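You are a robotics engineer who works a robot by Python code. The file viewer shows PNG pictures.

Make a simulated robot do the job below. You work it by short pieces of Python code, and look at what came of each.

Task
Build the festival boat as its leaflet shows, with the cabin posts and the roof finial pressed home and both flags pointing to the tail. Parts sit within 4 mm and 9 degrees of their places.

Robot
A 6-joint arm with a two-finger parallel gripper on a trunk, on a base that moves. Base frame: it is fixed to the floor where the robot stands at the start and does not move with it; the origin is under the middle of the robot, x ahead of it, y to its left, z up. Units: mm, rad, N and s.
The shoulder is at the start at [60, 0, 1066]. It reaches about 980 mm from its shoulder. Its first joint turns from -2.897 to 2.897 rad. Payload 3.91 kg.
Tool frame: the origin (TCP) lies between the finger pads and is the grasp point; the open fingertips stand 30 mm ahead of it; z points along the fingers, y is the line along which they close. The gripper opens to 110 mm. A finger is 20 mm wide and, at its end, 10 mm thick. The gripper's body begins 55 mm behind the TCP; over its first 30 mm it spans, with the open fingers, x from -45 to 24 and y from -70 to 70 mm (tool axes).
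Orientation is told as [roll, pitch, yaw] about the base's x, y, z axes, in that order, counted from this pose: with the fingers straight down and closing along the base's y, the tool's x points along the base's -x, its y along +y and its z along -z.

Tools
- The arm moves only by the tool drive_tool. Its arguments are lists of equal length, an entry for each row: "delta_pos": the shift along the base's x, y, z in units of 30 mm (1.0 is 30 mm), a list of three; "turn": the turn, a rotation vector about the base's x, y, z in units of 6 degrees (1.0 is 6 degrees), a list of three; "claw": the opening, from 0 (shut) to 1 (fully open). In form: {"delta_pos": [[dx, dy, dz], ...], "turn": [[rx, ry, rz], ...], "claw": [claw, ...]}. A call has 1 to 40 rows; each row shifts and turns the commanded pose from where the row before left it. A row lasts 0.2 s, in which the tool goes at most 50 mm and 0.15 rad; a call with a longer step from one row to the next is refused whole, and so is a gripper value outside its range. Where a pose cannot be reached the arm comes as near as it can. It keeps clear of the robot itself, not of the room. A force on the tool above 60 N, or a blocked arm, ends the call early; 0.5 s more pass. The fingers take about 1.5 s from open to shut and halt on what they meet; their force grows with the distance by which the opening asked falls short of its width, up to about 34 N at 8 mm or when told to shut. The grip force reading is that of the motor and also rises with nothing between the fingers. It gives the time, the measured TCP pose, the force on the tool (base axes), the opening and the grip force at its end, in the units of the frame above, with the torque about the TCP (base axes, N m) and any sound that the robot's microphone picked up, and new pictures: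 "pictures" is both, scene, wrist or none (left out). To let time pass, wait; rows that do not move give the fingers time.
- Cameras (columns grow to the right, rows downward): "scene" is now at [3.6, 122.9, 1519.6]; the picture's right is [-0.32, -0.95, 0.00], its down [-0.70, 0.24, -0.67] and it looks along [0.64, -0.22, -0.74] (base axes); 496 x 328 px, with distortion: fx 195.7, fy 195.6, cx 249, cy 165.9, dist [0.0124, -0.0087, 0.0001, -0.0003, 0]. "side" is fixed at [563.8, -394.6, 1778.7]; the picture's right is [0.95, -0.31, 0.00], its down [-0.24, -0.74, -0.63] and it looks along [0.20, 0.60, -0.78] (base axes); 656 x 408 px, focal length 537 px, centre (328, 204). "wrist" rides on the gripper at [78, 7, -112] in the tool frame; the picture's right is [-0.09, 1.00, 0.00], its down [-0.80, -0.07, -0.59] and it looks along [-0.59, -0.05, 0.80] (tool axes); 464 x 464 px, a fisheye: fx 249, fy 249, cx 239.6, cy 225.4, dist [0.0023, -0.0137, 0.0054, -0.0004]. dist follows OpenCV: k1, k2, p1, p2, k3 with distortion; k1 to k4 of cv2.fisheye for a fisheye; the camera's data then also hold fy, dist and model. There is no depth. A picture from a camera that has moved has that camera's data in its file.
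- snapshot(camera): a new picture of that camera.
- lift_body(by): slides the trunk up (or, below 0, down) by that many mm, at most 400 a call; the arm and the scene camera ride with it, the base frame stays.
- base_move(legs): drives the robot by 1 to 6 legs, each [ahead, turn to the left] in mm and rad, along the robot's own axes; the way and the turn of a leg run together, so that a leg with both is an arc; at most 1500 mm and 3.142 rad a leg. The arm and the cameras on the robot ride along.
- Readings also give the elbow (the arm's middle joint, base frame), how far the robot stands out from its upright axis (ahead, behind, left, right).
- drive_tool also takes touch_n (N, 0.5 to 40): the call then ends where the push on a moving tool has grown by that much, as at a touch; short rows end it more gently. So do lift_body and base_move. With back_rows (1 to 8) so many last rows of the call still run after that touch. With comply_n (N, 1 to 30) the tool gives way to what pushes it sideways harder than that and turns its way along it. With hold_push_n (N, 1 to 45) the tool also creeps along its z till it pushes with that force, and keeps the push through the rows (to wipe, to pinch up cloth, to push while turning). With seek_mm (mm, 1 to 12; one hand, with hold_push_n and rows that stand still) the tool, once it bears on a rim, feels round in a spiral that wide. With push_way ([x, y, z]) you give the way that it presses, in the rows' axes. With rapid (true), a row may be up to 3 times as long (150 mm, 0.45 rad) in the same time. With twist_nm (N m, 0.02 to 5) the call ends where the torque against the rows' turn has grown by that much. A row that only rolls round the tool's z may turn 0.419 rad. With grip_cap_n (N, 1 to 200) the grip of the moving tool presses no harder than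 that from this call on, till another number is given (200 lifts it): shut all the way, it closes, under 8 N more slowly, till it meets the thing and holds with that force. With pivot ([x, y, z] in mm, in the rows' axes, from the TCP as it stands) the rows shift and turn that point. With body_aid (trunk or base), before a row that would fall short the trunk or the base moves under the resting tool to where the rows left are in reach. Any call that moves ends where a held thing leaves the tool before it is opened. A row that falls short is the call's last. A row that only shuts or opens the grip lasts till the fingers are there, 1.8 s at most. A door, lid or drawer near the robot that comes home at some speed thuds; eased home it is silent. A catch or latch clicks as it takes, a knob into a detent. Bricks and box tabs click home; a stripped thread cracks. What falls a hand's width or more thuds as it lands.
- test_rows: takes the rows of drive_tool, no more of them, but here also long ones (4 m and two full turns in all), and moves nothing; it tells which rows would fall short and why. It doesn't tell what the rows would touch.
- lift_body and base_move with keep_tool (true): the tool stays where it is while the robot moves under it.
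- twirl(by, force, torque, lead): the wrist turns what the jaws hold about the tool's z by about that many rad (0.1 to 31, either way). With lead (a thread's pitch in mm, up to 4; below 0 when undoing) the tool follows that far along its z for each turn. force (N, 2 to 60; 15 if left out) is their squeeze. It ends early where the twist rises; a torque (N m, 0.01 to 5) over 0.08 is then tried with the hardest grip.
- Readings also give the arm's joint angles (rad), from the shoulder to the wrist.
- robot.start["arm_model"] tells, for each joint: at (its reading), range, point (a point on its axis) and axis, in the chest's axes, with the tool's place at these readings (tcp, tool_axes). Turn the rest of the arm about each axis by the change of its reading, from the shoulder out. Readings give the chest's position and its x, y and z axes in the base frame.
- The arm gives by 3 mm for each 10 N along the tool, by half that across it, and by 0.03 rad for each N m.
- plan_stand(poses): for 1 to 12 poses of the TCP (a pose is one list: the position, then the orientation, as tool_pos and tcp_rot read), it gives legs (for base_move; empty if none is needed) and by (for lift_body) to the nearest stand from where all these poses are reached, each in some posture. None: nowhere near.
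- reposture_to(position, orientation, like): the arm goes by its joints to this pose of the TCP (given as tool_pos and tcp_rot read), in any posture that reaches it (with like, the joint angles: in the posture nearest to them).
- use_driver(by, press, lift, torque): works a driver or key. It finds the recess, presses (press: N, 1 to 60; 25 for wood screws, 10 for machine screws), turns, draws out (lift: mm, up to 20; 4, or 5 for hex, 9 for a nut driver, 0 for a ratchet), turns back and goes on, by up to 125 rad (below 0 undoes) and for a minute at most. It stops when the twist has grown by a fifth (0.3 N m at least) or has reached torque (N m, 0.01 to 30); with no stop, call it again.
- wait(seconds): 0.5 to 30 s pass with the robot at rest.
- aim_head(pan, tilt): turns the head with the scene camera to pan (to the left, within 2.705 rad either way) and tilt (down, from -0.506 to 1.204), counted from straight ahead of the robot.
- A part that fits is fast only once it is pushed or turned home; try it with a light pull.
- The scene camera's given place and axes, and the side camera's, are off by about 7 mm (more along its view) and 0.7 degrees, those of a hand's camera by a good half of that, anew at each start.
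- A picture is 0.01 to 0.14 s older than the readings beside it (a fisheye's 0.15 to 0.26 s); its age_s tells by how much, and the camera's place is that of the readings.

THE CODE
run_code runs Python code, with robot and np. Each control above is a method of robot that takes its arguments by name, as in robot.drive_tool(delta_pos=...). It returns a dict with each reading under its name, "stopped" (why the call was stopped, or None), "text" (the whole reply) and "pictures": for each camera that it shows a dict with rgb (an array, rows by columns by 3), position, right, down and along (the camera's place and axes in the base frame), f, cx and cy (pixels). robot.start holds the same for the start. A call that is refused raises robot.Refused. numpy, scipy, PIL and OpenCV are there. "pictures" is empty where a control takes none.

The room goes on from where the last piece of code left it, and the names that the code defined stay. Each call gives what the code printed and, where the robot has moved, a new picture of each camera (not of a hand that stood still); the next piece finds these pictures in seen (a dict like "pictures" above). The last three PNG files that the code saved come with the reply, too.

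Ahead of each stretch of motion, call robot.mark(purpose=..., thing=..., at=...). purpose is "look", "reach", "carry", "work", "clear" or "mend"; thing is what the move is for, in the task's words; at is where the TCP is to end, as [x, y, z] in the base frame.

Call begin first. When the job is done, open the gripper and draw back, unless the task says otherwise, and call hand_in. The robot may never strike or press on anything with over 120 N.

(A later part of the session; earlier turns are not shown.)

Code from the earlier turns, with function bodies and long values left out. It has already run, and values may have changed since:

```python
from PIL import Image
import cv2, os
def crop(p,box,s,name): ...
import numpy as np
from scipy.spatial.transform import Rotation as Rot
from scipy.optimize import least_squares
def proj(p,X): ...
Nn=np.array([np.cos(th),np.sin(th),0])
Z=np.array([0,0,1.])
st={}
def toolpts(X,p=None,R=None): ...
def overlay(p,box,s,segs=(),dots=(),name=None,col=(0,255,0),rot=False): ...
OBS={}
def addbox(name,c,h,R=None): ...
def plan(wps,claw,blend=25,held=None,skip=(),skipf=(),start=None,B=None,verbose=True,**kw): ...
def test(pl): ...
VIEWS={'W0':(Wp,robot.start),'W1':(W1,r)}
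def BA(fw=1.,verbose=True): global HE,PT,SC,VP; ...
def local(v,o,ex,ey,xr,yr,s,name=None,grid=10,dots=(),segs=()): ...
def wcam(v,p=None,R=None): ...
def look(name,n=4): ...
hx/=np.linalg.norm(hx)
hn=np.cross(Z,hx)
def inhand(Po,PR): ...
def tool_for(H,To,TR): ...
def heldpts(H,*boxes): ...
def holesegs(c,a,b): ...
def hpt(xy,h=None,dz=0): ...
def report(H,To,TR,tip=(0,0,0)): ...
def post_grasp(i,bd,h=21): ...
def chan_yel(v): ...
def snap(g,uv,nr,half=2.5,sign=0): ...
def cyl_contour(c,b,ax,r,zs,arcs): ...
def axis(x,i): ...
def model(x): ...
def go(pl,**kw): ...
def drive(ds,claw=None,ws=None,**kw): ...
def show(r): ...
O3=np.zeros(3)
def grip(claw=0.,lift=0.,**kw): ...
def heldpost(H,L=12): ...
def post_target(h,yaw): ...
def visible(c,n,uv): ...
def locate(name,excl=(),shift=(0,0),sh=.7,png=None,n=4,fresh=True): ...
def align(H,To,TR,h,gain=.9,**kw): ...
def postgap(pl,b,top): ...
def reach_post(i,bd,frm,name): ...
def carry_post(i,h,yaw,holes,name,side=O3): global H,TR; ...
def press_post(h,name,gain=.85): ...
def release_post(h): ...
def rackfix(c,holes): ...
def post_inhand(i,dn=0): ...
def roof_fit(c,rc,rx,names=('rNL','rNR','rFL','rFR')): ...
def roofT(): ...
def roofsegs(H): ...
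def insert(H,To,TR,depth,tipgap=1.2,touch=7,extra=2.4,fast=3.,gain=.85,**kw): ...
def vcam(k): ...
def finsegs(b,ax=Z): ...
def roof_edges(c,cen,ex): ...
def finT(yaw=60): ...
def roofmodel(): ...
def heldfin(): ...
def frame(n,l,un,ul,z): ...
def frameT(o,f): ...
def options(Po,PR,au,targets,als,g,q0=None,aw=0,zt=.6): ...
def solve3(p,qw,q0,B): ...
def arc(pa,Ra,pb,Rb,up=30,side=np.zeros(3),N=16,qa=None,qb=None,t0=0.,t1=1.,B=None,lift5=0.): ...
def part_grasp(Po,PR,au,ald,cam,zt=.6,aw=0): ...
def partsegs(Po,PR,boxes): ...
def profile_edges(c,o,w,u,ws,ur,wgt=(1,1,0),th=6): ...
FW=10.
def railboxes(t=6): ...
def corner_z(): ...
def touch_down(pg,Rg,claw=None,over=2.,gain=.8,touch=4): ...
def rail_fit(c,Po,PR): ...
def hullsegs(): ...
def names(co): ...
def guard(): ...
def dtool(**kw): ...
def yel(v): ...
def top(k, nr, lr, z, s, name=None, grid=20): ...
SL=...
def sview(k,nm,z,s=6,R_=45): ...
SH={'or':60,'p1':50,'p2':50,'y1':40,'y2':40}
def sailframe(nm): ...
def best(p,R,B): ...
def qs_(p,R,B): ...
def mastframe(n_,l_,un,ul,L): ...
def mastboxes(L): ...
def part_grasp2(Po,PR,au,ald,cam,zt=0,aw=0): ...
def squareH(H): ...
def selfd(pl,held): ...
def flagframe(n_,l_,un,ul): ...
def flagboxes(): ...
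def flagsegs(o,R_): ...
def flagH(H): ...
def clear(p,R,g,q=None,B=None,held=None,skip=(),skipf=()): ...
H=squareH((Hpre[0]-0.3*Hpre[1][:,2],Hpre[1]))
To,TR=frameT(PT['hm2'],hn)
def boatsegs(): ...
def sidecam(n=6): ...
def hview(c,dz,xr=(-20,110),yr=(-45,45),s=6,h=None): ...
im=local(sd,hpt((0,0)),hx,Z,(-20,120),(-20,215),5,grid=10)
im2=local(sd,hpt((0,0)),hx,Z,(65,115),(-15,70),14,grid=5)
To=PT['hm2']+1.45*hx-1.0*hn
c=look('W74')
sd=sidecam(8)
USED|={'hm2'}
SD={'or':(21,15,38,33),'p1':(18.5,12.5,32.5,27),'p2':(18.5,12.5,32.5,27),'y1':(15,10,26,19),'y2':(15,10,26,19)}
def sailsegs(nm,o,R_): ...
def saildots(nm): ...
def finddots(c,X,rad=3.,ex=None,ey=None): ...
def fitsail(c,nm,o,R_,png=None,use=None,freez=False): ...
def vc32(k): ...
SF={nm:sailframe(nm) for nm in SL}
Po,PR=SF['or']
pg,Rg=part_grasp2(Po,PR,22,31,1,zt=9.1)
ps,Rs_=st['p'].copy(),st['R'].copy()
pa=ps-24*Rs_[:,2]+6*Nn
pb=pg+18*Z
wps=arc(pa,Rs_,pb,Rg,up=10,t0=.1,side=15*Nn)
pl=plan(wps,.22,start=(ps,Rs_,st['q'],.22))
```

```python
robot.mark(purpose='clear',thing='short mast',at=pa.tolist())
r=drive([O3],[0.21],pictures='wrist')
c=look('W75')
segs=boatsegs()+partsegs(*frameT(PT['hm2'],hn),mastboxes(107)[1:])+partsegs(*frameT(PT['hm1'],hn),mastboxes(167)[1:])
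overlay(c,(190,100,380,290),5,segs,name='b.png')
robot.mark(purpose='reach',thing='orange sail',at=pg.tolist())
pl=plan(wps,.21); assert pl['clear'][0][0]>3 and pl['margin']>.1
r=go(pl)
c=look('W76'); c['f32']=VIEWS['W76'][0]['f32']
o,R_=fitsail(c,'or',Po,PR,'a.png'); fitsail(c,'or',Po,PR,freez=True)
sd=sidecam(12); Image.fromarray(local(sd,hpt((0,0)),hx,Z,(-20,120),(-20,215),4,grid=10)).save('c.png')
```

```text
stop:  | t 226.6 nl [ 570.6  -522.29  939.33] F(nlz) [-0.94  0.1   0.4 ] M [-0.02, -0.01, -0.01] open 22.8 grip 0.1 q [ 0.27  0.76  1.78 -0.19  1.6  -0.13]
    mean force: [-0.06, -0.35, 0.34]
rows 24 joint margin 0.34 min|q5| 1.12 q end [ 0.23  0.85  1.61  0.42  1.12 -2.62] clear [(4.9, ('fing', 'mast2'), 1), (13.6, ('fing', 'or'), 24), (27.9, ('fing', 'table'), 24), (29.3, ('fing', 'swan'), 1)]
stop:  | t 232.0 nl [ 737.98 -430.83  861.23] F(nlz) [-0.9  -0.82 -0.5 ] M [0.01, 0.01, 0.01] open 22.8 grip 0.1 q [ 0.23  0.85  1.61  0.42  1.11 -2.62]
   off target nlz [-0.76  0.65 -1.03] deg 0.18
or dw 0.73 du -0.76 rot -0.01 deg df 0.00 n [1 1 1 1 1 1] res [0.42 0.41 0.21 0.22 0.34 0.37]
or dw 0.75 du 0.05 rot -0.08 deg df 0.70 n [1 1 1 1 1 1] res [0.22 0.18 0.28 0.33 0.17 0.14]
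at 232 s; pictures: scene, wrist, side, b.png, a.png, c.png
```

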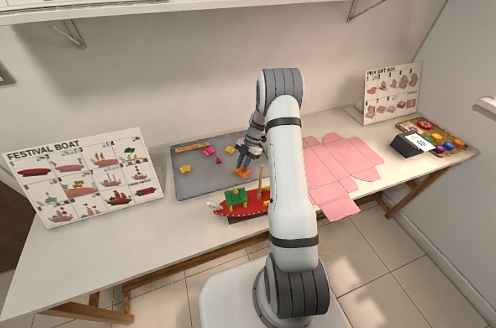

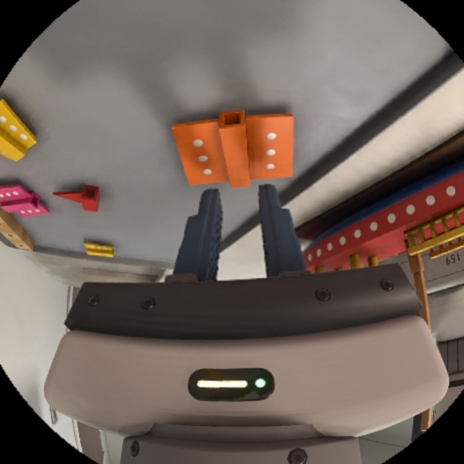

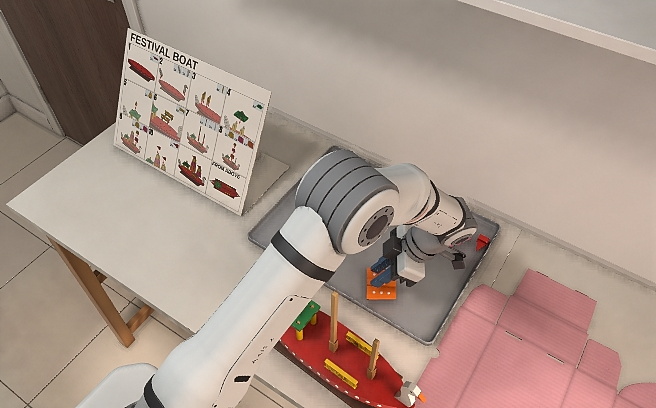

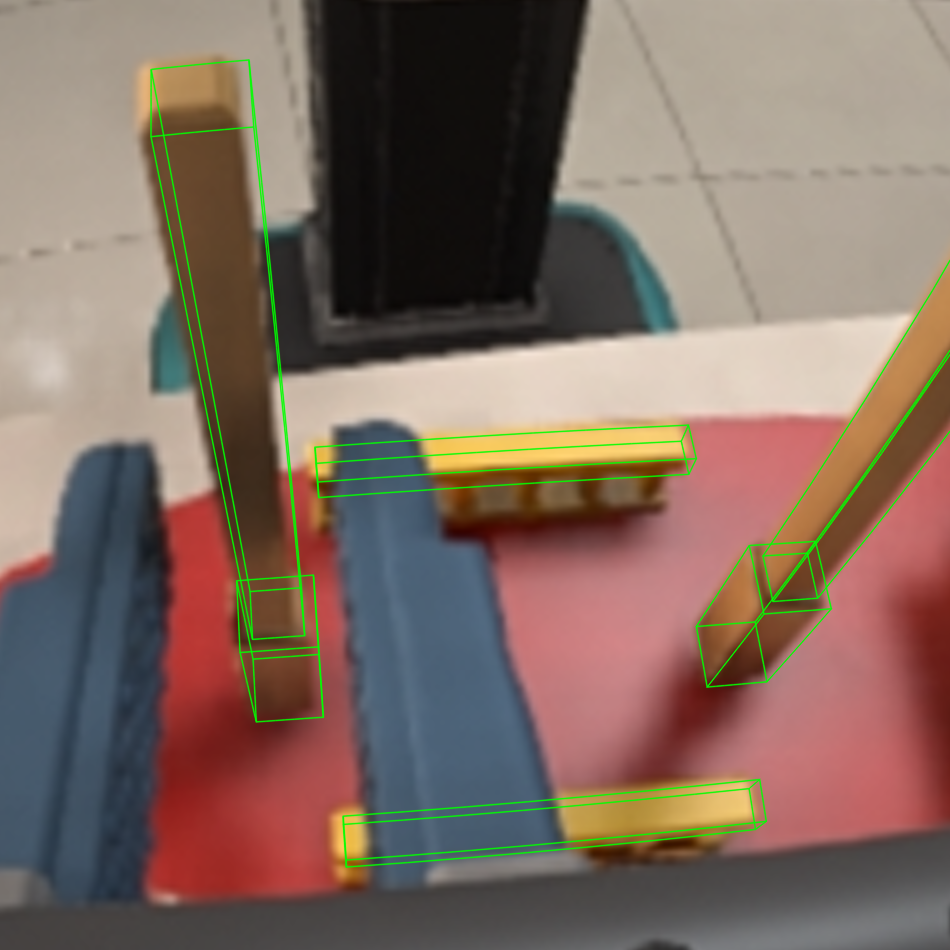

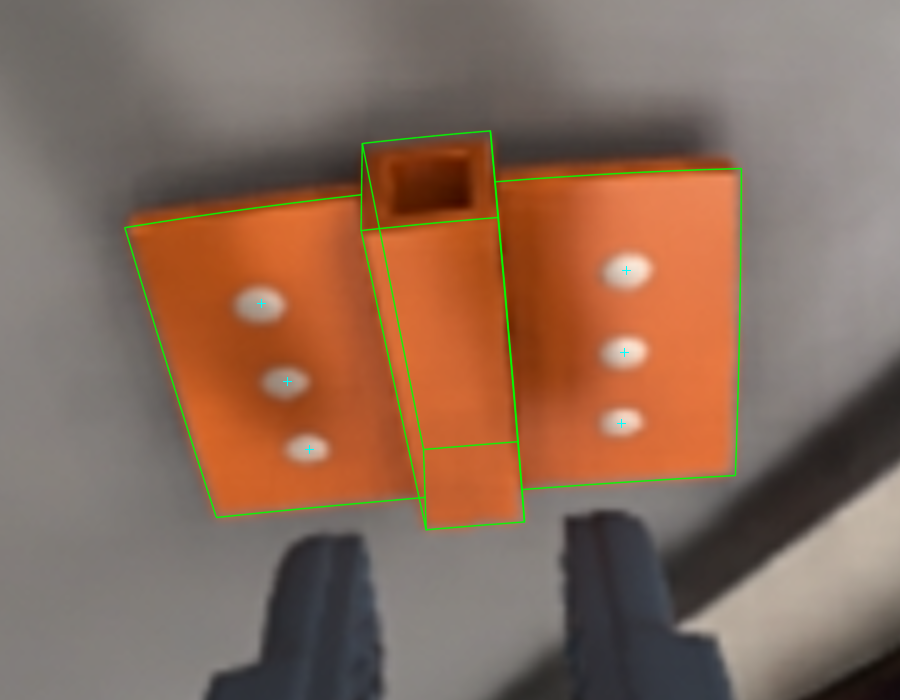

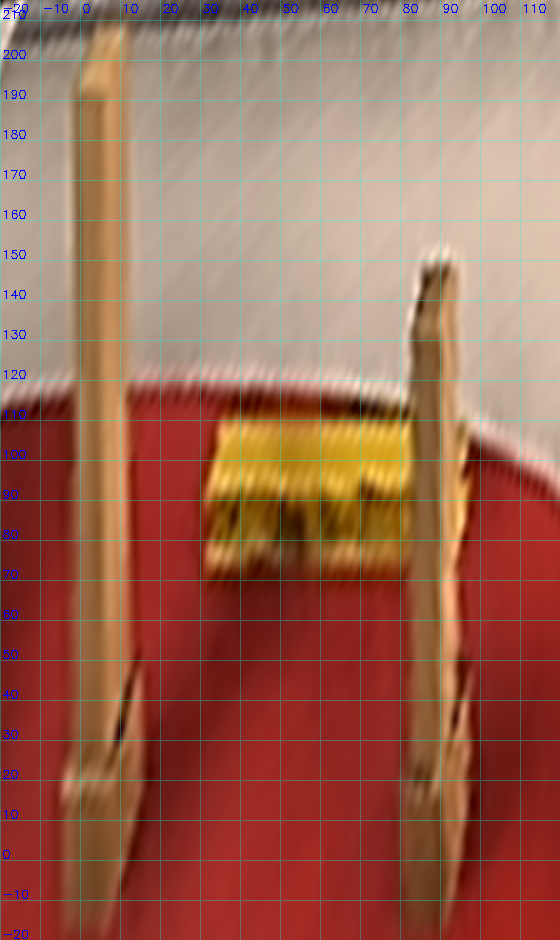

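```python
Po,PR=o+0.4*R_[:,1],R_
pg,Rg=part_grasp2(Po,PR,22,31,1,zt=8.6)
r=touch_down(pg,Rg,over=2.0,touch=3)
def look32(nm,n=4):
    c_v=look(nm,n); c_v=dict(c_v); c_v['f32']=VIEWS[nm][0]['f32']; return c_v
c=look32('W77')
o,R_=fitsail(c,'or',Po,PR,'a.png'); fitsail(c,'or',Po,PR,freez=True)
```

```text
stop: stopped in row 9: the force on the tool changed by as much a | t 234.4 nl [ 738.74 -431.73  842.71] F(nlz) [ 0.11 -0.34  0.5 ] M [-0.01, 0.01, -0.01] open 22.8 grip 0.1 q [ 0.23  0.88  1.61  0.42  1.09 -2.62]
   vs plan [ 0.83 -0.19 -1.06] corner z 811.77
or dw -0.02 du 2.05 rot 0.14 deg df 0.00 n [1 1 1 1 1 1] res [22.1   0.54  0.2   3.17  0.21  0.55]
or dw 0.05 du 3.22 rot 0.21 deg df 0.90 n [1 1 1 1 1 1] res [21.66  0.41  0.48  2.92  0.27  0.55]
at 234 s; pictures: scene, wrist, side, a.png
```

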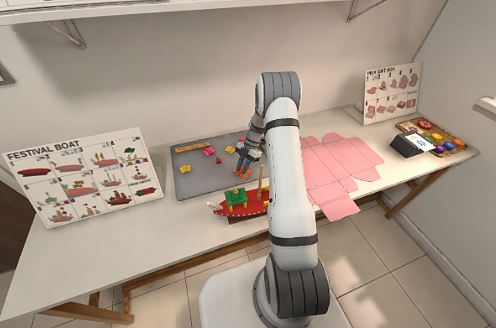

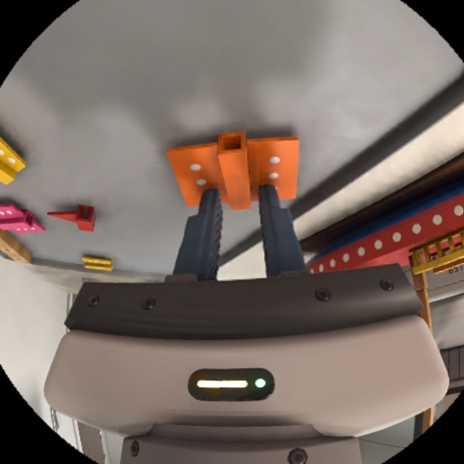

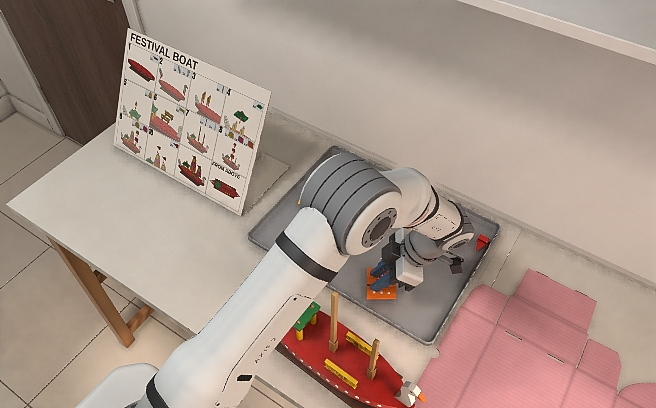

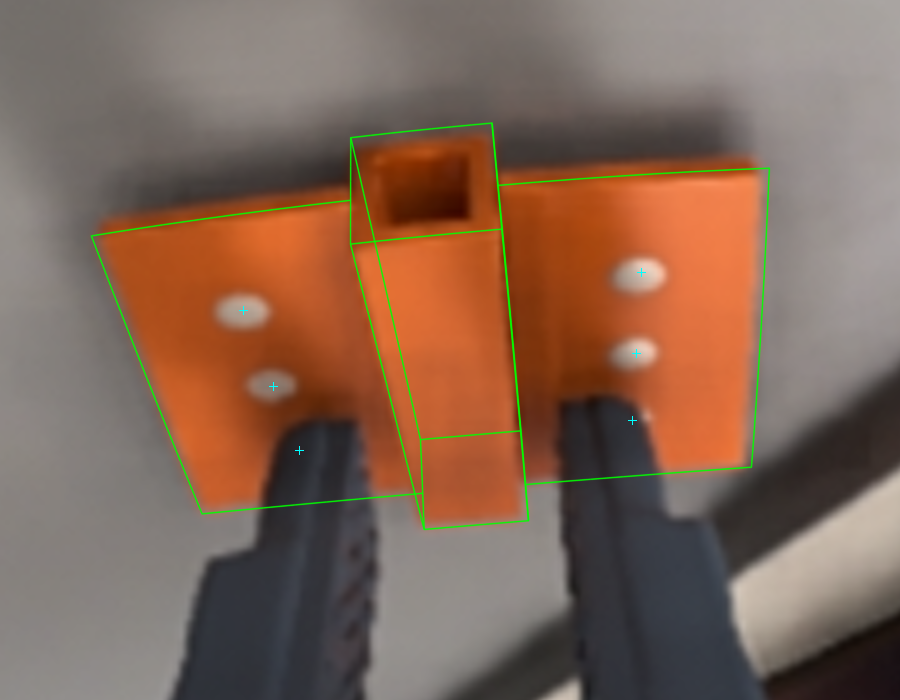

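```python
r=grip(0.,0.4,pictures='wrist')
c=look32('W78')
def toolcam(c):
    ct=dict(wcam(c,np.zeros(3),np.eye(3))); ct['f32']=c['f32']; return ct
def sailH(c,nm,H0,gap=1.8,use=(0,1,1,0,1,1),png='a.png'):
    ct=toolcam(c); o,R_=squareH(H0); apex=np.array([FW,0,30.])
    o=o+((apex-o)@R_[:,2]-gap)*R_[:,2]
    o2,R2=fitsail(ct,nm,o,R_,png,use=use); fitsail(ct,nm,o,R_,use=use,freez=True)
    print('apex u %.2f'%((apex-o2)@R2[:,1])); return o2,R2
H=sailH(c,'or',inhand(o,R_)); print(H)
```

```text
stop:  | t 235.1 nl [ 738.96 -431.73  842.82] F(nlz) [0.62 0.15 2.  ] M [0.02, 0.0, 0.0] open 12.7 grip 33.8 q [ 0.23  0.88  1.61  0.42  1.09 -2.62]
or dw 0.53 du -1.75 rot 0.39 deg df 0.00 n [0 1 1 0 1 1] res [1.04 0.4  0.46 0.71]
or dw 0.49 du -0.07 rot 0.18 deg df 1.27 n [0 1 1 0 1 1] res [0.43 0.33 0.32 0.1 ]
apex u 22.44
(array([-8.33,  0.53, 43.07]), array([[ 0.01,  0.86, -0.51],
       [ 1.  , -0.01,  0.  ],
       [-0.  , -0.51, -0.86]]))
at 235 s; pictures: scene, wrist, side, a.png
```

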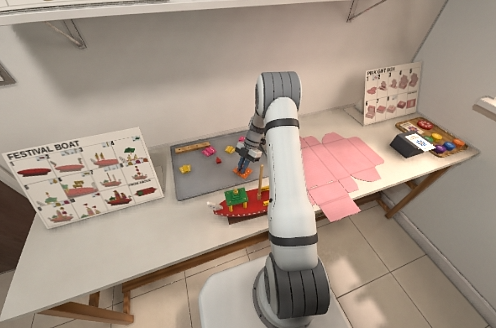

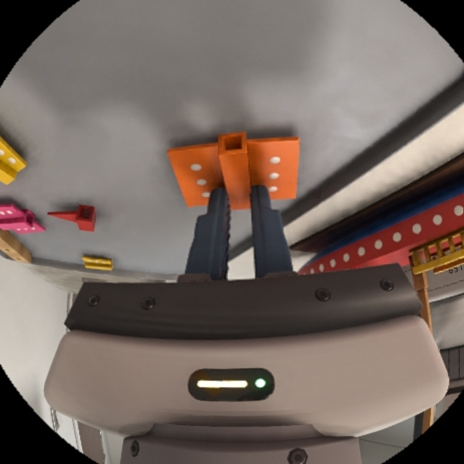

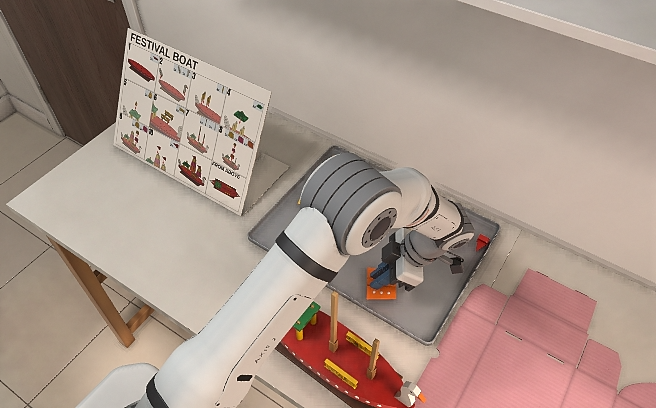

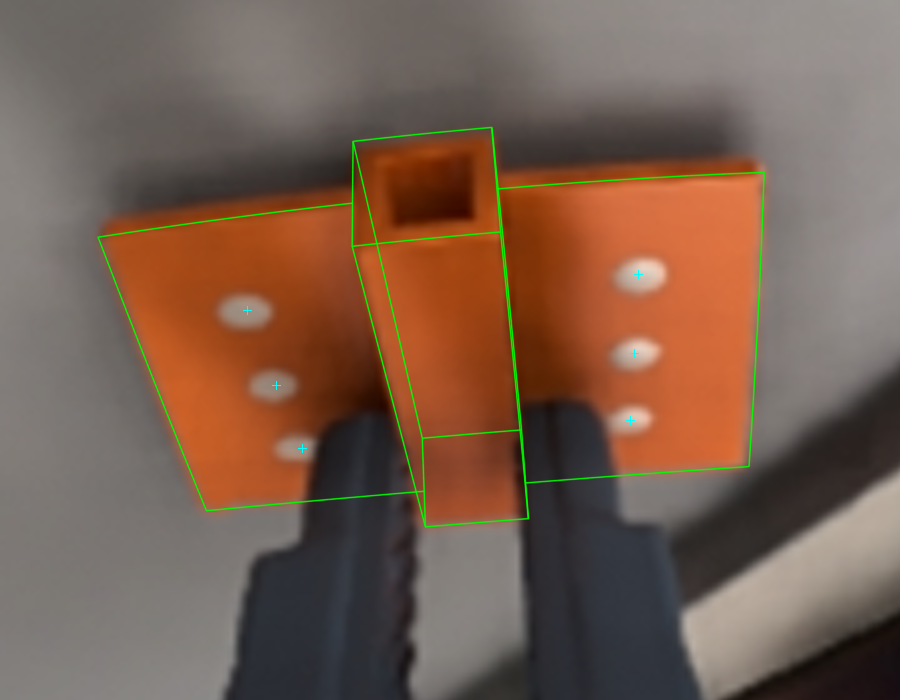

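```python
H=(H[0],squareH(H)[1])
def sailboxes(nm): return [((-6.8,0,-6.8),(6.8,SH[nm],6.8)),((-SD[nm][2],0,-1.5),(SD[nm][2],SH[nm],1.5))]
OBS.pop('or',None); addbox('mast1',PT['hm1']+101*Z,(5,5,101),np.c_[hx,hn,Z]); addbox('mast2',PT['hm2']+71*Z,(5,5,71),np.c_[hx,hn,Z])
MT={'hm1':PT['hm1']+202*Z+.5*hx-.5*hn,'hm2':PT['hm2']+142*Z+1.2*hx-.5*hn}
To,TR=frameT(MT['hm1'],hn)
pq,Rq=tool_for(H,To+7*Z,TR)
held=heldpts(H,*sailboxes('or'))
pa=st['p']+28*Z
wps=arc(pa,st['R'],pq+10*Z+22*hn,Rq,up=25,side=30*Nn)+[(pq,Rq)]
pl=plan(wps,0.,held=held,blend=14)
test(pl); print(pl['clear'][:10]); print(selfd(pl,held)); print(pl['qs'][::3])
```

```text
rows 24 joint margin 0.04 min|q5| 1.09 q end [ 0.12  0.51  1.74 -0.07  1.92 -0.06] clear [(7.0, ('held', 'mast1'), 24), (7.7, ('held', 'table'), 1), (14.5, ('fing', 'mast1'), 24), (14.8, ('held', 'rimN'), 1)]
every row is in reach
[(7.0, ('held', 'mast1'), 24), (7.7, ('held', 'table'), 1), (14.5, ('fing', 'mast1'), 24), (14.8, ('held', 'rimN'), 1), (16.8, ('fing', 'table'), 1), (39.3, ('fing', 'rimN'), 1), (77.8, ('held', 'mast2'), 24), (94.9, ('fing', 'mast2'), 24), (96.7, ('held', 'cabin'), 7), (105.5, ('held', 'rooftop'), 9)]
167.0
[[ 0.23  0.88  1.6   0.42  1.09 -2.63]
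 [ 0.23  0.81  1.6   0.38  1.19 -2.44]
 [ 0.21  0.74  1.57  0.3   1.33 -2.  ]
 [ 0.19  0.68  1.55  0.22  1.47 -1.59]
 [ 0.17  0.64  1.54  0.14  1.6  -1.19]
 [ 0.15  0.6   1.55  0.07  1.72 -0.82]
 [ 0.13  0.57  1.58  0.01  1.84 -0.47]
 [ 0.12  0.55  1.64 -0.06  1.95 -0.14]
 [ 0.12  0.51  1.74 -0.07  1.92 -0.06]]
at 235 s; pictures: scene, wrist, side
```

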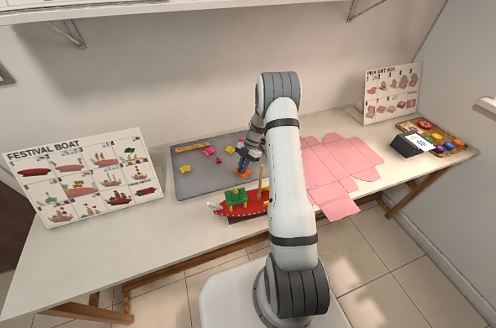

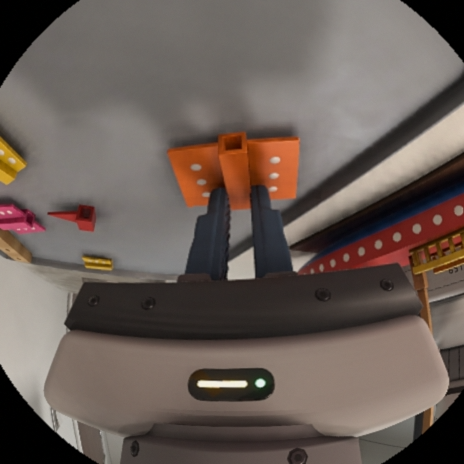

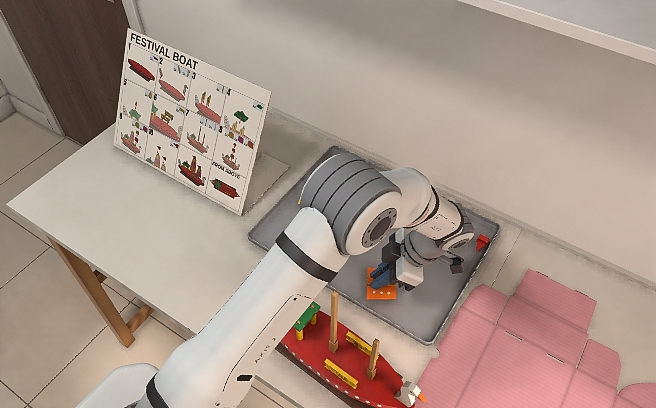

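```python
pq,Rq=tool_for(H,To+10*Z,TR)
wps=arc(pa,st['R'],pq+4*Z+18*hn,Rq,up=22,side=22*Nn)+[(pq,Rq)]
pl=plan(wps,0.,held=held,blend=14); assert pl['clear'][0][0]>5 and pl['margin']>.03
robot.mark(purpose='carry',thing='orange sail',at=tool_for(H,PT['hm1']+35*Z,TR)[0].tolist())
r=go(pl)
c=look32('W79'); report(H,To,TR)
def mastsegs(k):
    b=PT[k]; t=MT[k]; u=(t-b)/np.linalg.norm(t-b); w=np.cross(u,hn); w/=np.linalg.norm(w); R_=np.c_[w,u,np.cross(w,u)]; L=np.linalg.norm(t-b)
    return partsegs(b,R_,[((-4,35,-4),(4,L-2,4)),((-6,0,-6),(6,35,6))])+holesegs(t,3,3)
def heldsail(nm): return sailsegs(nm,toolpts(H[0])[0],st['R']@H[1])
overlay(c,(160,120,320,290),6,heldsail('or')+mastsegs('hm1'),name='a.png'); crop(c,(205,190,275,280),11,'b.png')
sd=sidecam(8); overlay(sd,(290,225,390,360),7,heldsail('or')+mastsegs('hm1'),name='c.png')
fitsail(toolcam(c),'or',*H,use=(0,1,1,0,1,1))
```

```text
rows 24 joint margin 0.05 min|q5| 1.09 q end [ 0.12  0.51  1.74 -0.07  1.93 -0.06] clear [(7.7, ('held', 'table'), 1), (10.0, ('held', 'mast1'), 24), (14.8, ('held', 'rimN'), 1), (16.7, ('fing', 'table'), 1)]
stop:  | t 240.3 nl [ 579.9  -439.2  1092.16] F(nlz) [-0.53 -0.35  0.1 ] M [0.0, -0.05, -0.02] open 12.7 grip 34.1 q [ 0.12  0.5   1.74 -0.07  1.93 -0.07]
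   off target nlz [-1.77  0.23  1.26] deg 0.07
tip - target (along, across, up): -0.00 -1.33 11.06  tilt deg about (along, across, up): -0.01 0.07 0.02
or dw -0.04 du -0.23 rot 0.54 deg df 0.00 n [0 1 1 0 1 1] res [1.23 0.37 0.54 0.54]
at 240 s; pictures: scene, wrist, side, a.png, b.png, c.png
```

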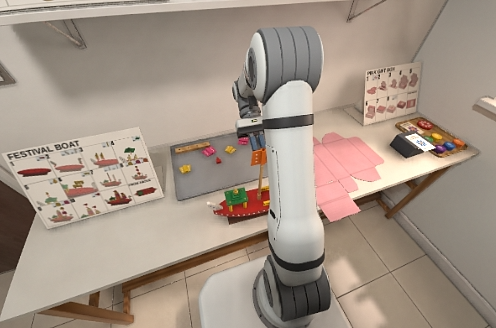

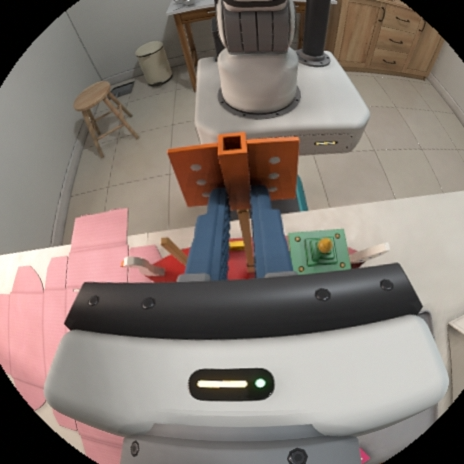

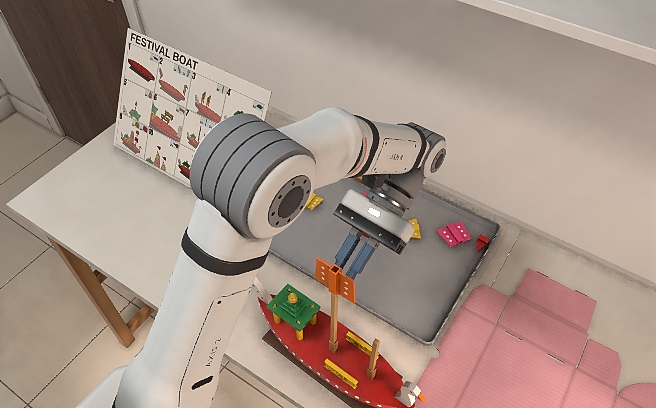

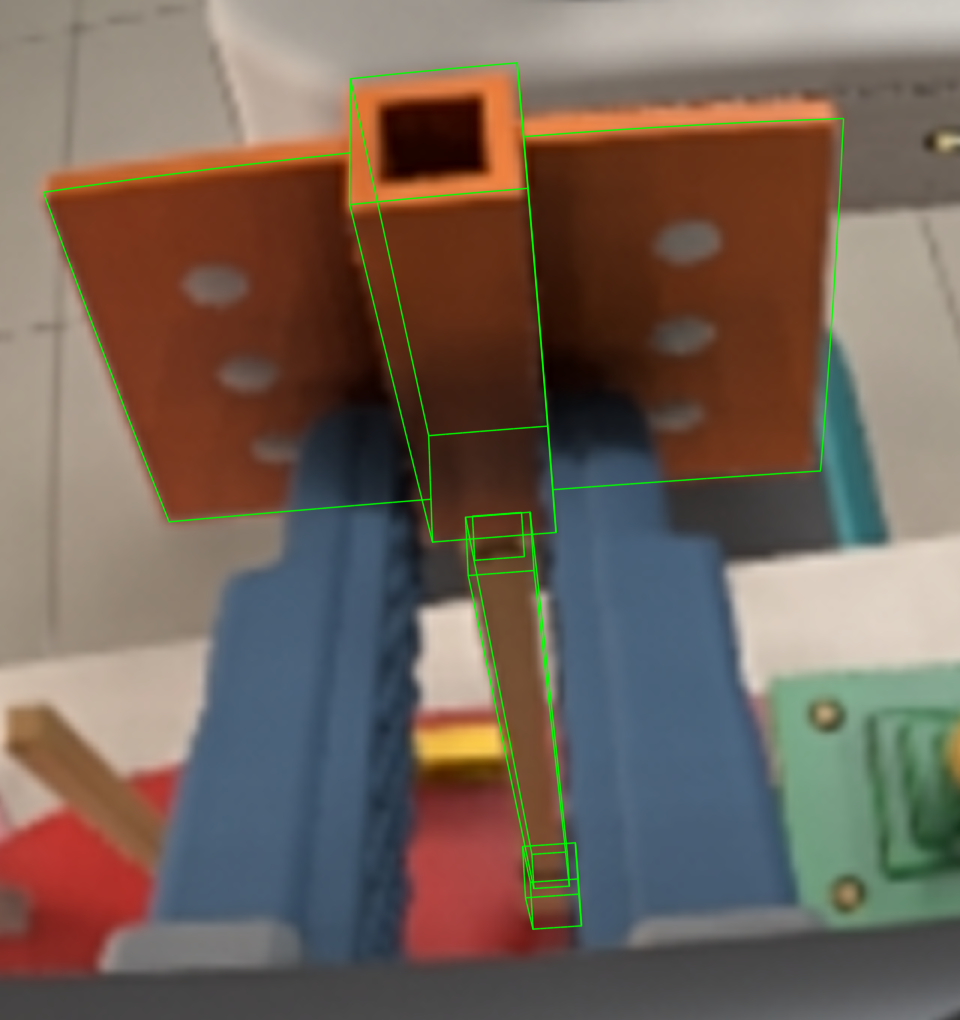

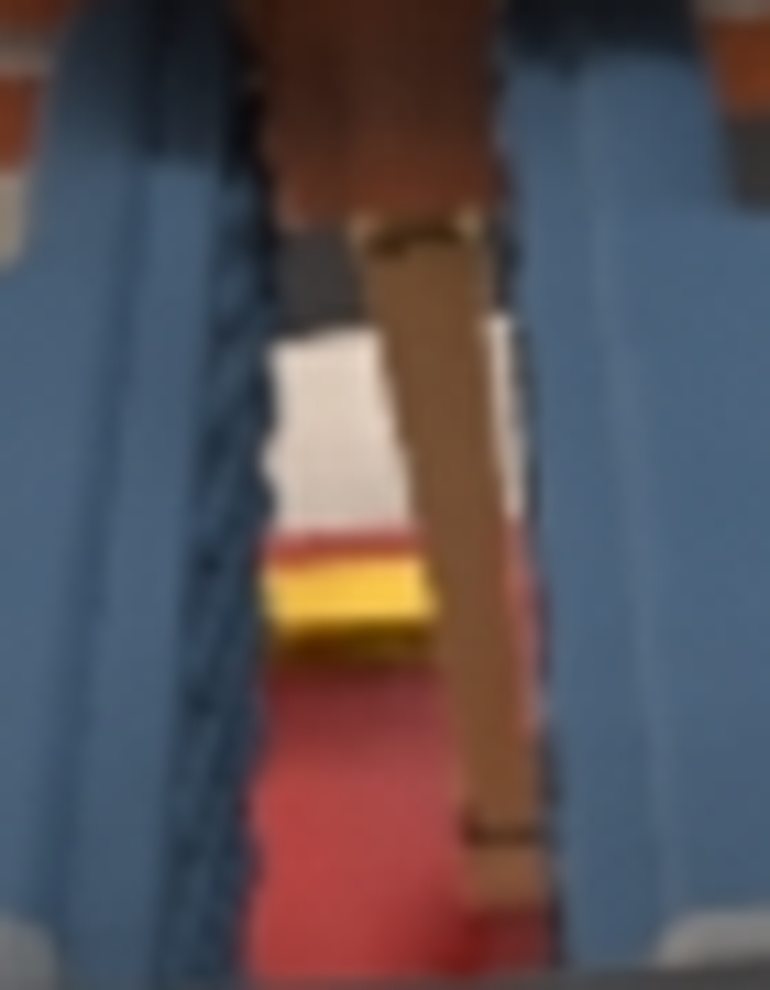

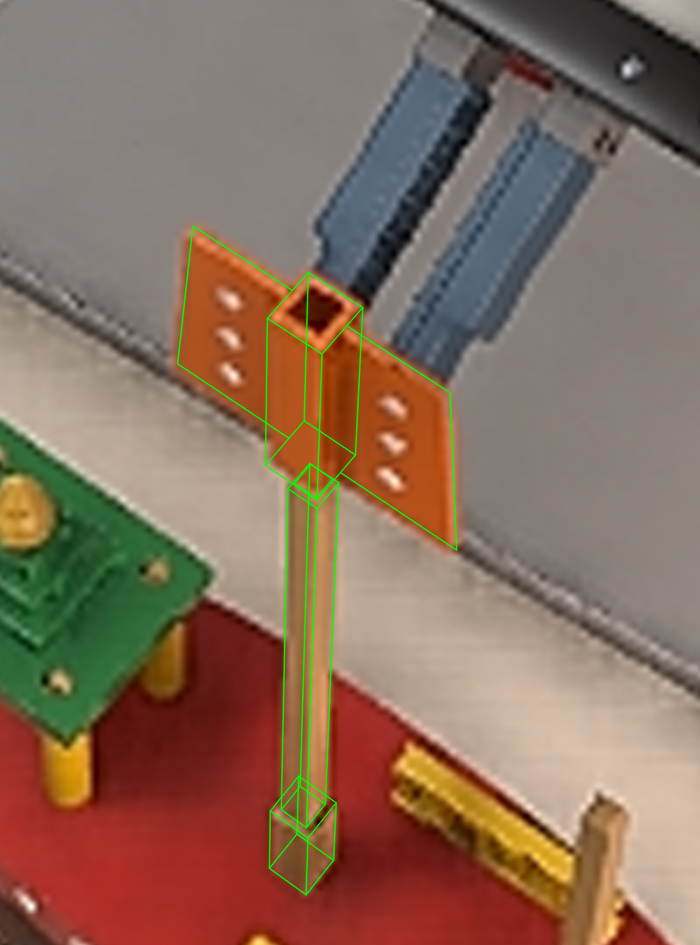

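```python
ds=[.2*hx-.1*hn-3*Z]*2+[-2.*Z]*5+[-4*Z]*5
r=drive(ds,touch_n=3.,pictures='wrist'); report(H,To,TR)
c=look32('W80'); overlay(c,(160,120,320,290),5,heldsail('or')+mastsegs('hm1'),name='a.png')
fitsail(toolcam(c),'or',*H,use=(0,1,1,0,1,1))
```

```text
stop: stopped in row 6: the force on the tool changed by as much a | t 242.0 nl [ 580.21 -440.06 1081.47] F(nlz) [ 0.01  0.5  -0.2 ] M [0.02, 0.02, -0.02] open 12.7 grip 34.5 q [ 0.12  0.51  1.75 -0.07  1.9  -0.07]
tip - target (along, across, up): 0.69 -1.36 0.51  tilt deg about (along, across, up): 0.10 0.11 0.04
or dw -0.12 du -0.27 rot 0.51 deg df 0.00 n [0 1 1 0 1 1] res [1.13 0.38 0.5  0.59]
at 242 s; pictures: scene, wrist, side, a.png
```

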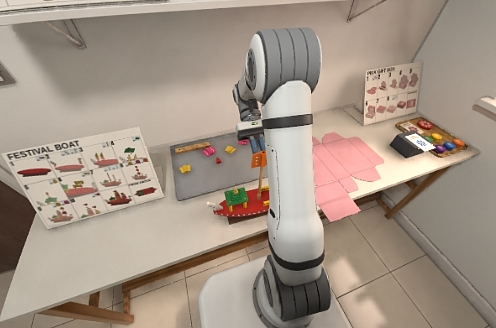

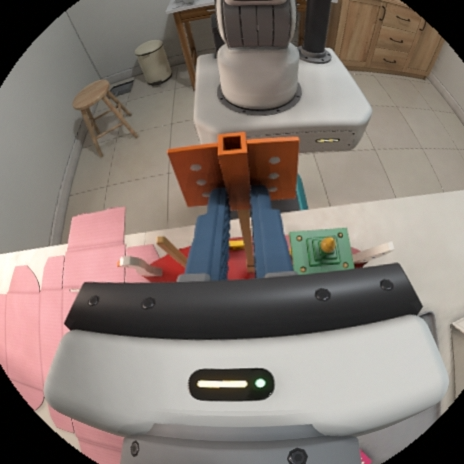

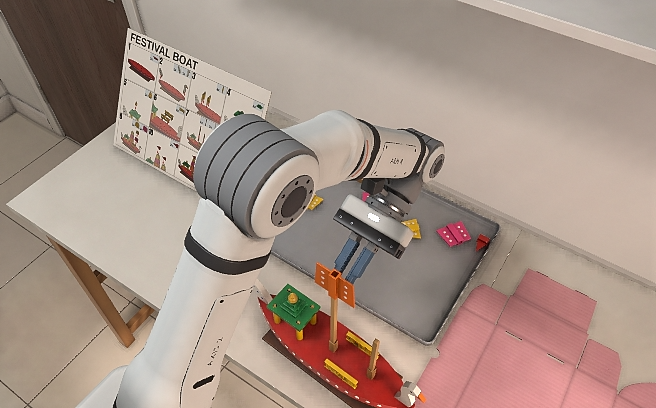

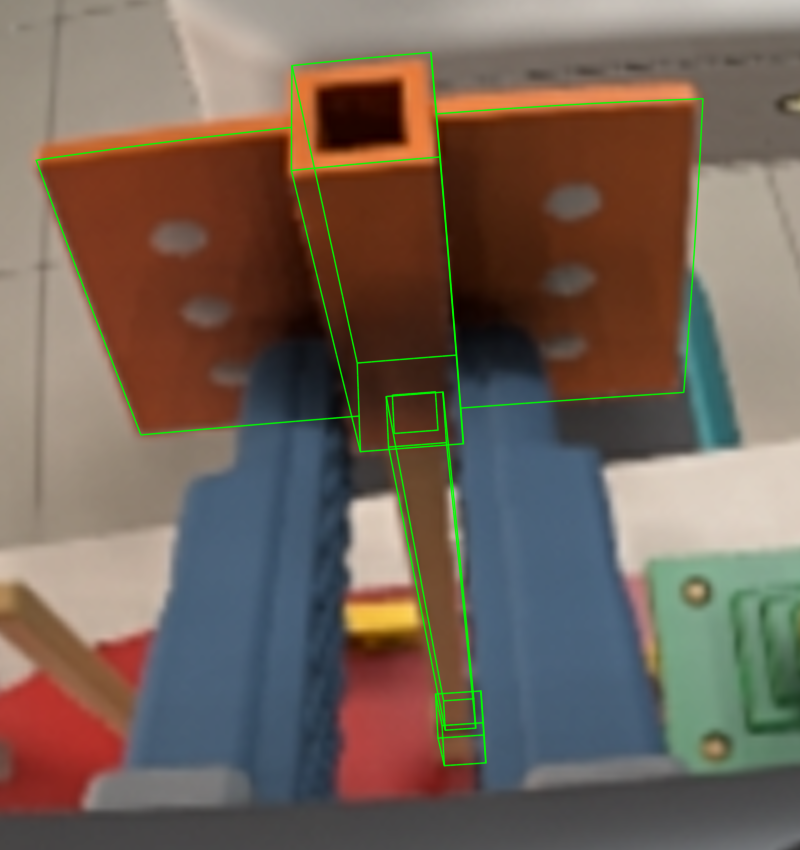

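```python
ds=[1.3*hn+.5*Z]+[-1.2*Z]*5+[-3*Z]*5
r=drive(ds,touch_n=5.,pictures='wrist'); report(H,To,TR)
c=look32('W81'); overlay(c,(160,120,320,290),5,heldsail('or')+mastsegs('hm1'),name='a.png')
fitsail(toolcam(c),'or',*H,use=(0,1,1,0,1,1))
```

```text
stop:  | t 244.6 nl [ 581.81 -439.   1062.07] F(nlz) [-0.04  0.92 -0.8 ] M [0.01, 0.0, -0.04] open 12.7 grip 34.1 q [ 0.12  0.55  1.76 -0.07  1.86 -0.06]
tip - target (along, across, up): -0.45 0.15 -18.87  tilt deg about (along, across, up): 0.07 0.10 0.07
or dw -0.11 du -0.27 rot 0.50 deg df 0.00 n [0 1 1 0 1 1] res [1.19 0.41 0.49 0.71]
at 245 s; pictures: scene, wrist, side, a.png
```

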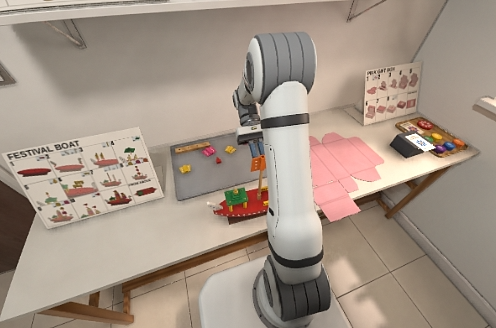

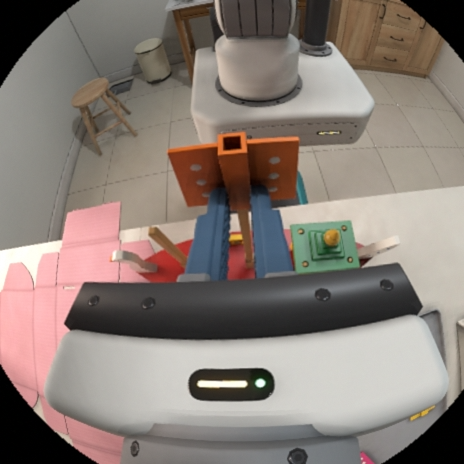

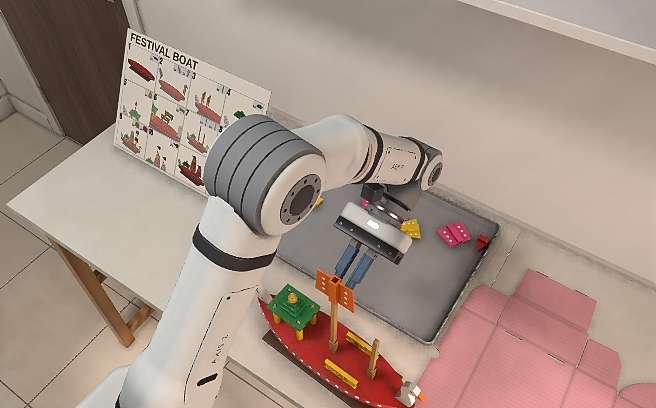

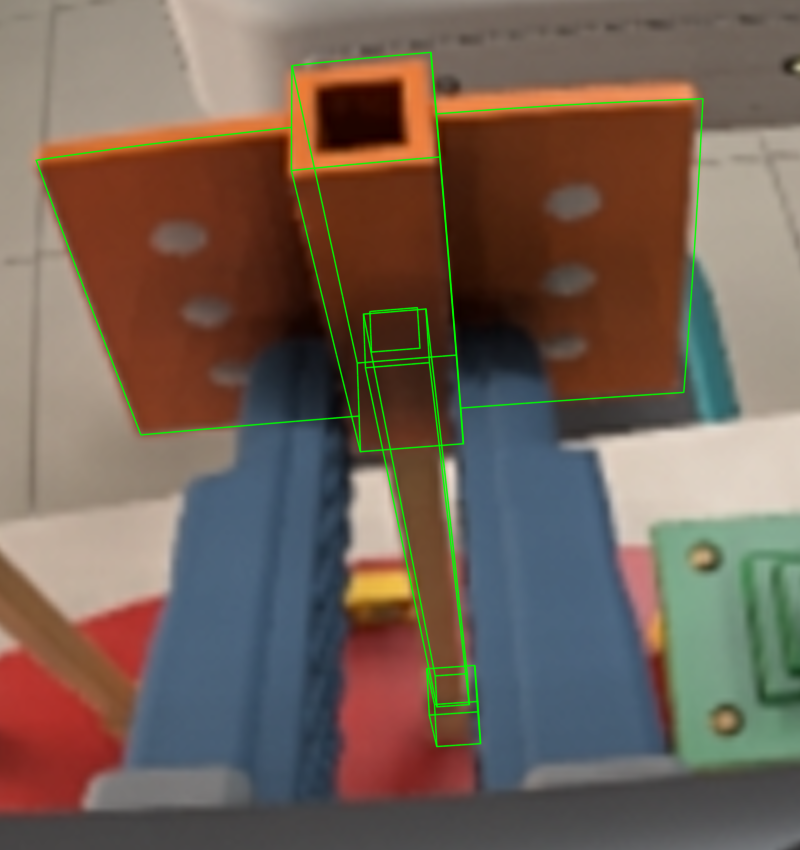

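```python
Tb=PT['hm1']+35*Z+.5*hx-.4*hn
d=report(H,Tb,TR); L=d[2]-4.
ds=[(-d*[1,1,0]-L*Z)/15]*15+[-1.2*Z]*2+[-.8*Z]*5
r=drive(ds,touch_n=5.,pictures='wrist'); report(H,Tb,TR)
c=look32('W82'); overlay(c,(140,60,340,290),4,heldsail('or')+mastsegs('hm1')+boatsegs(),name='a.png')
fitsail(toolcam(c),'or',*H,use=(0,1,1,0,1,1))
```

```text
tip - target (along, across, up): -0.45 0.05 148.13  tilt deg about (along, across, up): 0.07 0.10 0.07
stop: stopped in row 22: the force on the tool changed by as much  | t 252.1 nl [ 581.62 -439.98  914.39] F(nlz) [-0.13  0.48  1.1 ] M [-0.04, 0.02, -0.01] open 12.7 grip 33.8 q [ 0.12  0.81  1.78 -0.07  1.58 -0.04]
tip - target (along, across, up): 0.50 -0.11 0.48  tilt deg about (along, across, up): 0.01 0.11 0.01
or dw -0.30 du -0.18 rot 0.27 deg df 0.00 n [0 1 1 0 1 1] res [0.55 0.3  0.31 0.45]
at 252 s; pictures: scene, wrist, side, a.png
```

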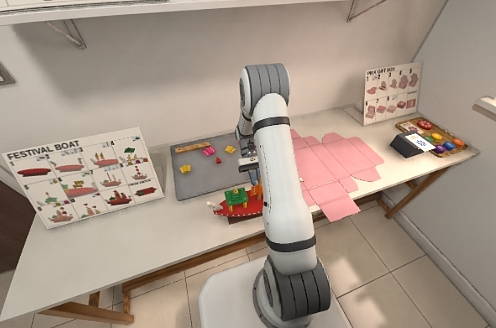

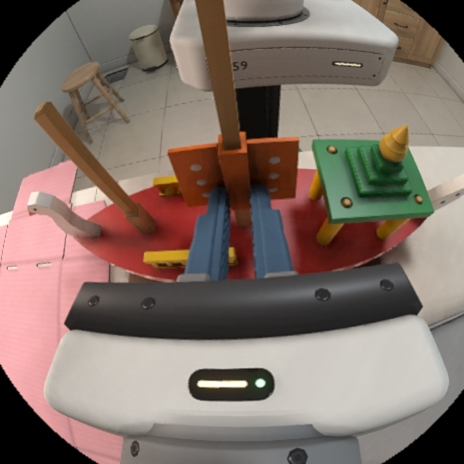

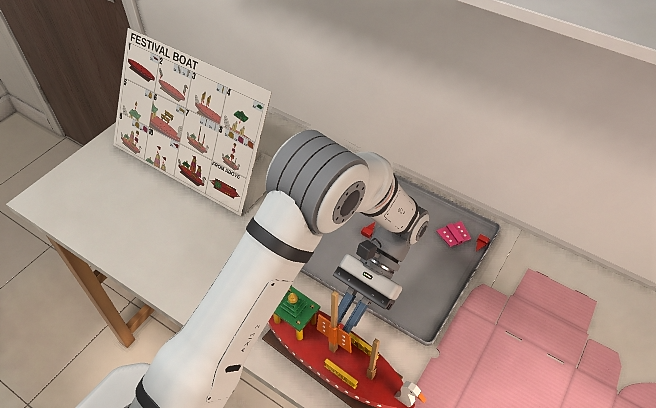

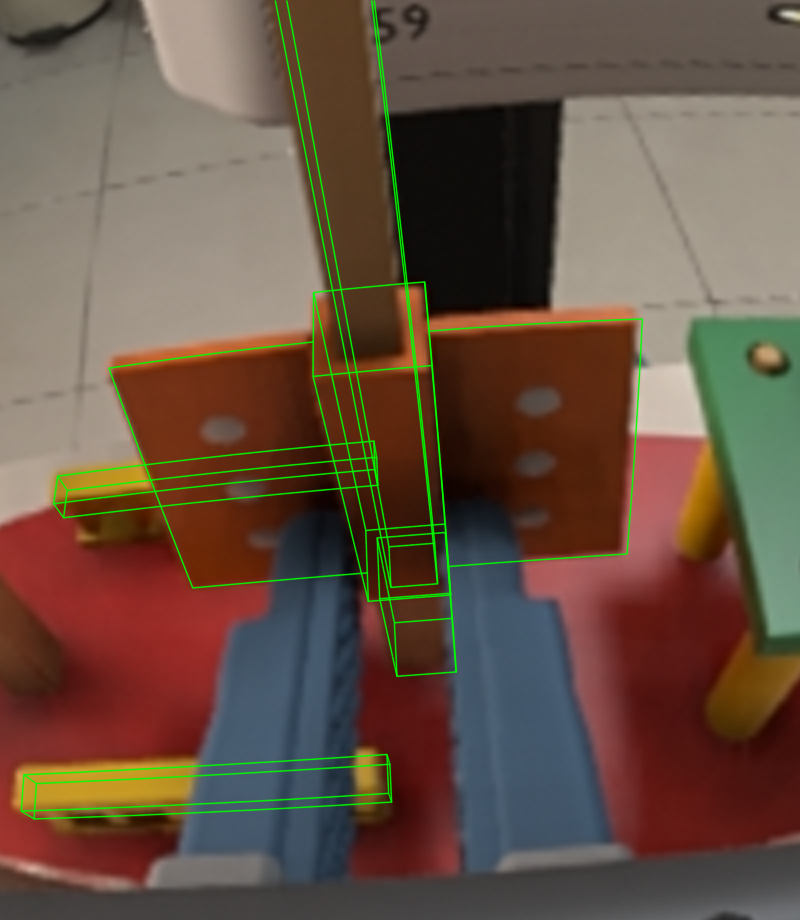

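```python
for nm,ks in(('p1',('W31','W66','W67')),('p2',('W31','W58','W64')),('y2',('W31','W58','W59','W66')),('y1',('W2','W47','W48'))):
    for k in ks:
        try: res_=fitsail(vc32(k),nm,*SF[nm])
        except Exception as e: print(nm,k,e)
print(SF['y1'])
top('W2',(800,880),(-220,-135),812.8,8,'a.png',grid=10)
```

```text
p1 dw -2.10 du -0.78 rot -1.06 deg df 0.00 n [1 1 1 1 1 1] res [0.13 0.05 0.15 0.14 0.06 0.14]
p1 dw -1.12 du 0.60 rot -1.04 deg df 0.00 n [1 1 1 1 1 1] res [0.42 0.1  0.41 0.45 0.15 0.34]
p1 dw -2.96 du -0.57 rot -1.29 deg df 0.00 n [1 1 1 1 1 1] res [0.29 0.08 0.17 0.23 0.18 0.21]
p2 dw -2.32 du 2.26 rot -0.02 deg df 0.00 n [1 1 1 1 1 1] res [0.23 9.49 0.25 0.05 0.11 0.28]
p2 dw -0.42 du 0.79 rot -1.16 deg df 0.00 n [1 1 1 1 1 1] res [0.38 0.19 0.38 0.34 0.11 0.4 ]
p2 dw -2.23 du 1.41 rot -0.98 deg df 0.00 n [1 1 1 1 1 1] res [0.28 0.09 0.16 0.2  0.1  0.3 ]
y2 dw 1.00 du 2.42 rot 6.23 deg df 0.00 n [1 1 1 1 1 1] res [0.43 0.45 0.32 0.41 0.22 0.35]
y2 dw -4.85 du -0.84 rot -10.17 deg df 0.00 n [1 1 1 1 1 1] res [15.94  1.83  3.65 14.5   3.7   2.86]
y2 dw -5.15 du 7.18 rot -11.34 deg df 0.00 n [1 1 1 1 1 1] res [13.33  3.3  18.75  6.25  0.53 18.72]
y2 dw 0.74 du 3.50 rot 6.65 deg df 0.00 n [1 1 1 1 1 1] res [0.18 0.1  0.2  0.16 0.1  0.12]
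y1 dw 1.94 du 1.11 rot 5.11 deg df 0.00 n [1 1 1 1 1 1] res [0.15 0.23 0.4  0.25 0.26 0.57]
y1 dw 0.16 du 2.44 rot 4.28 deg df 0.00 n [1 1 1 1 1 1] res [0.13 0.41 0.37 0.46 0.33 0.41]
y1 dw 4.53 du 1.45 rot 8.89 deg df 0.00 n [1 1 1 1 1 1] res [7.93 9.42 0.3  6.63 2.87 2.41]
(array([784.96, 389.93, 811.3 ]), array([[-0.62, -0.79,  0.  ],
       [ 0.79, -0.62,  0.  ],
       [ 0.  ,  0.  ,  1.  ]]))
at 252 s; pictures: a.png
```

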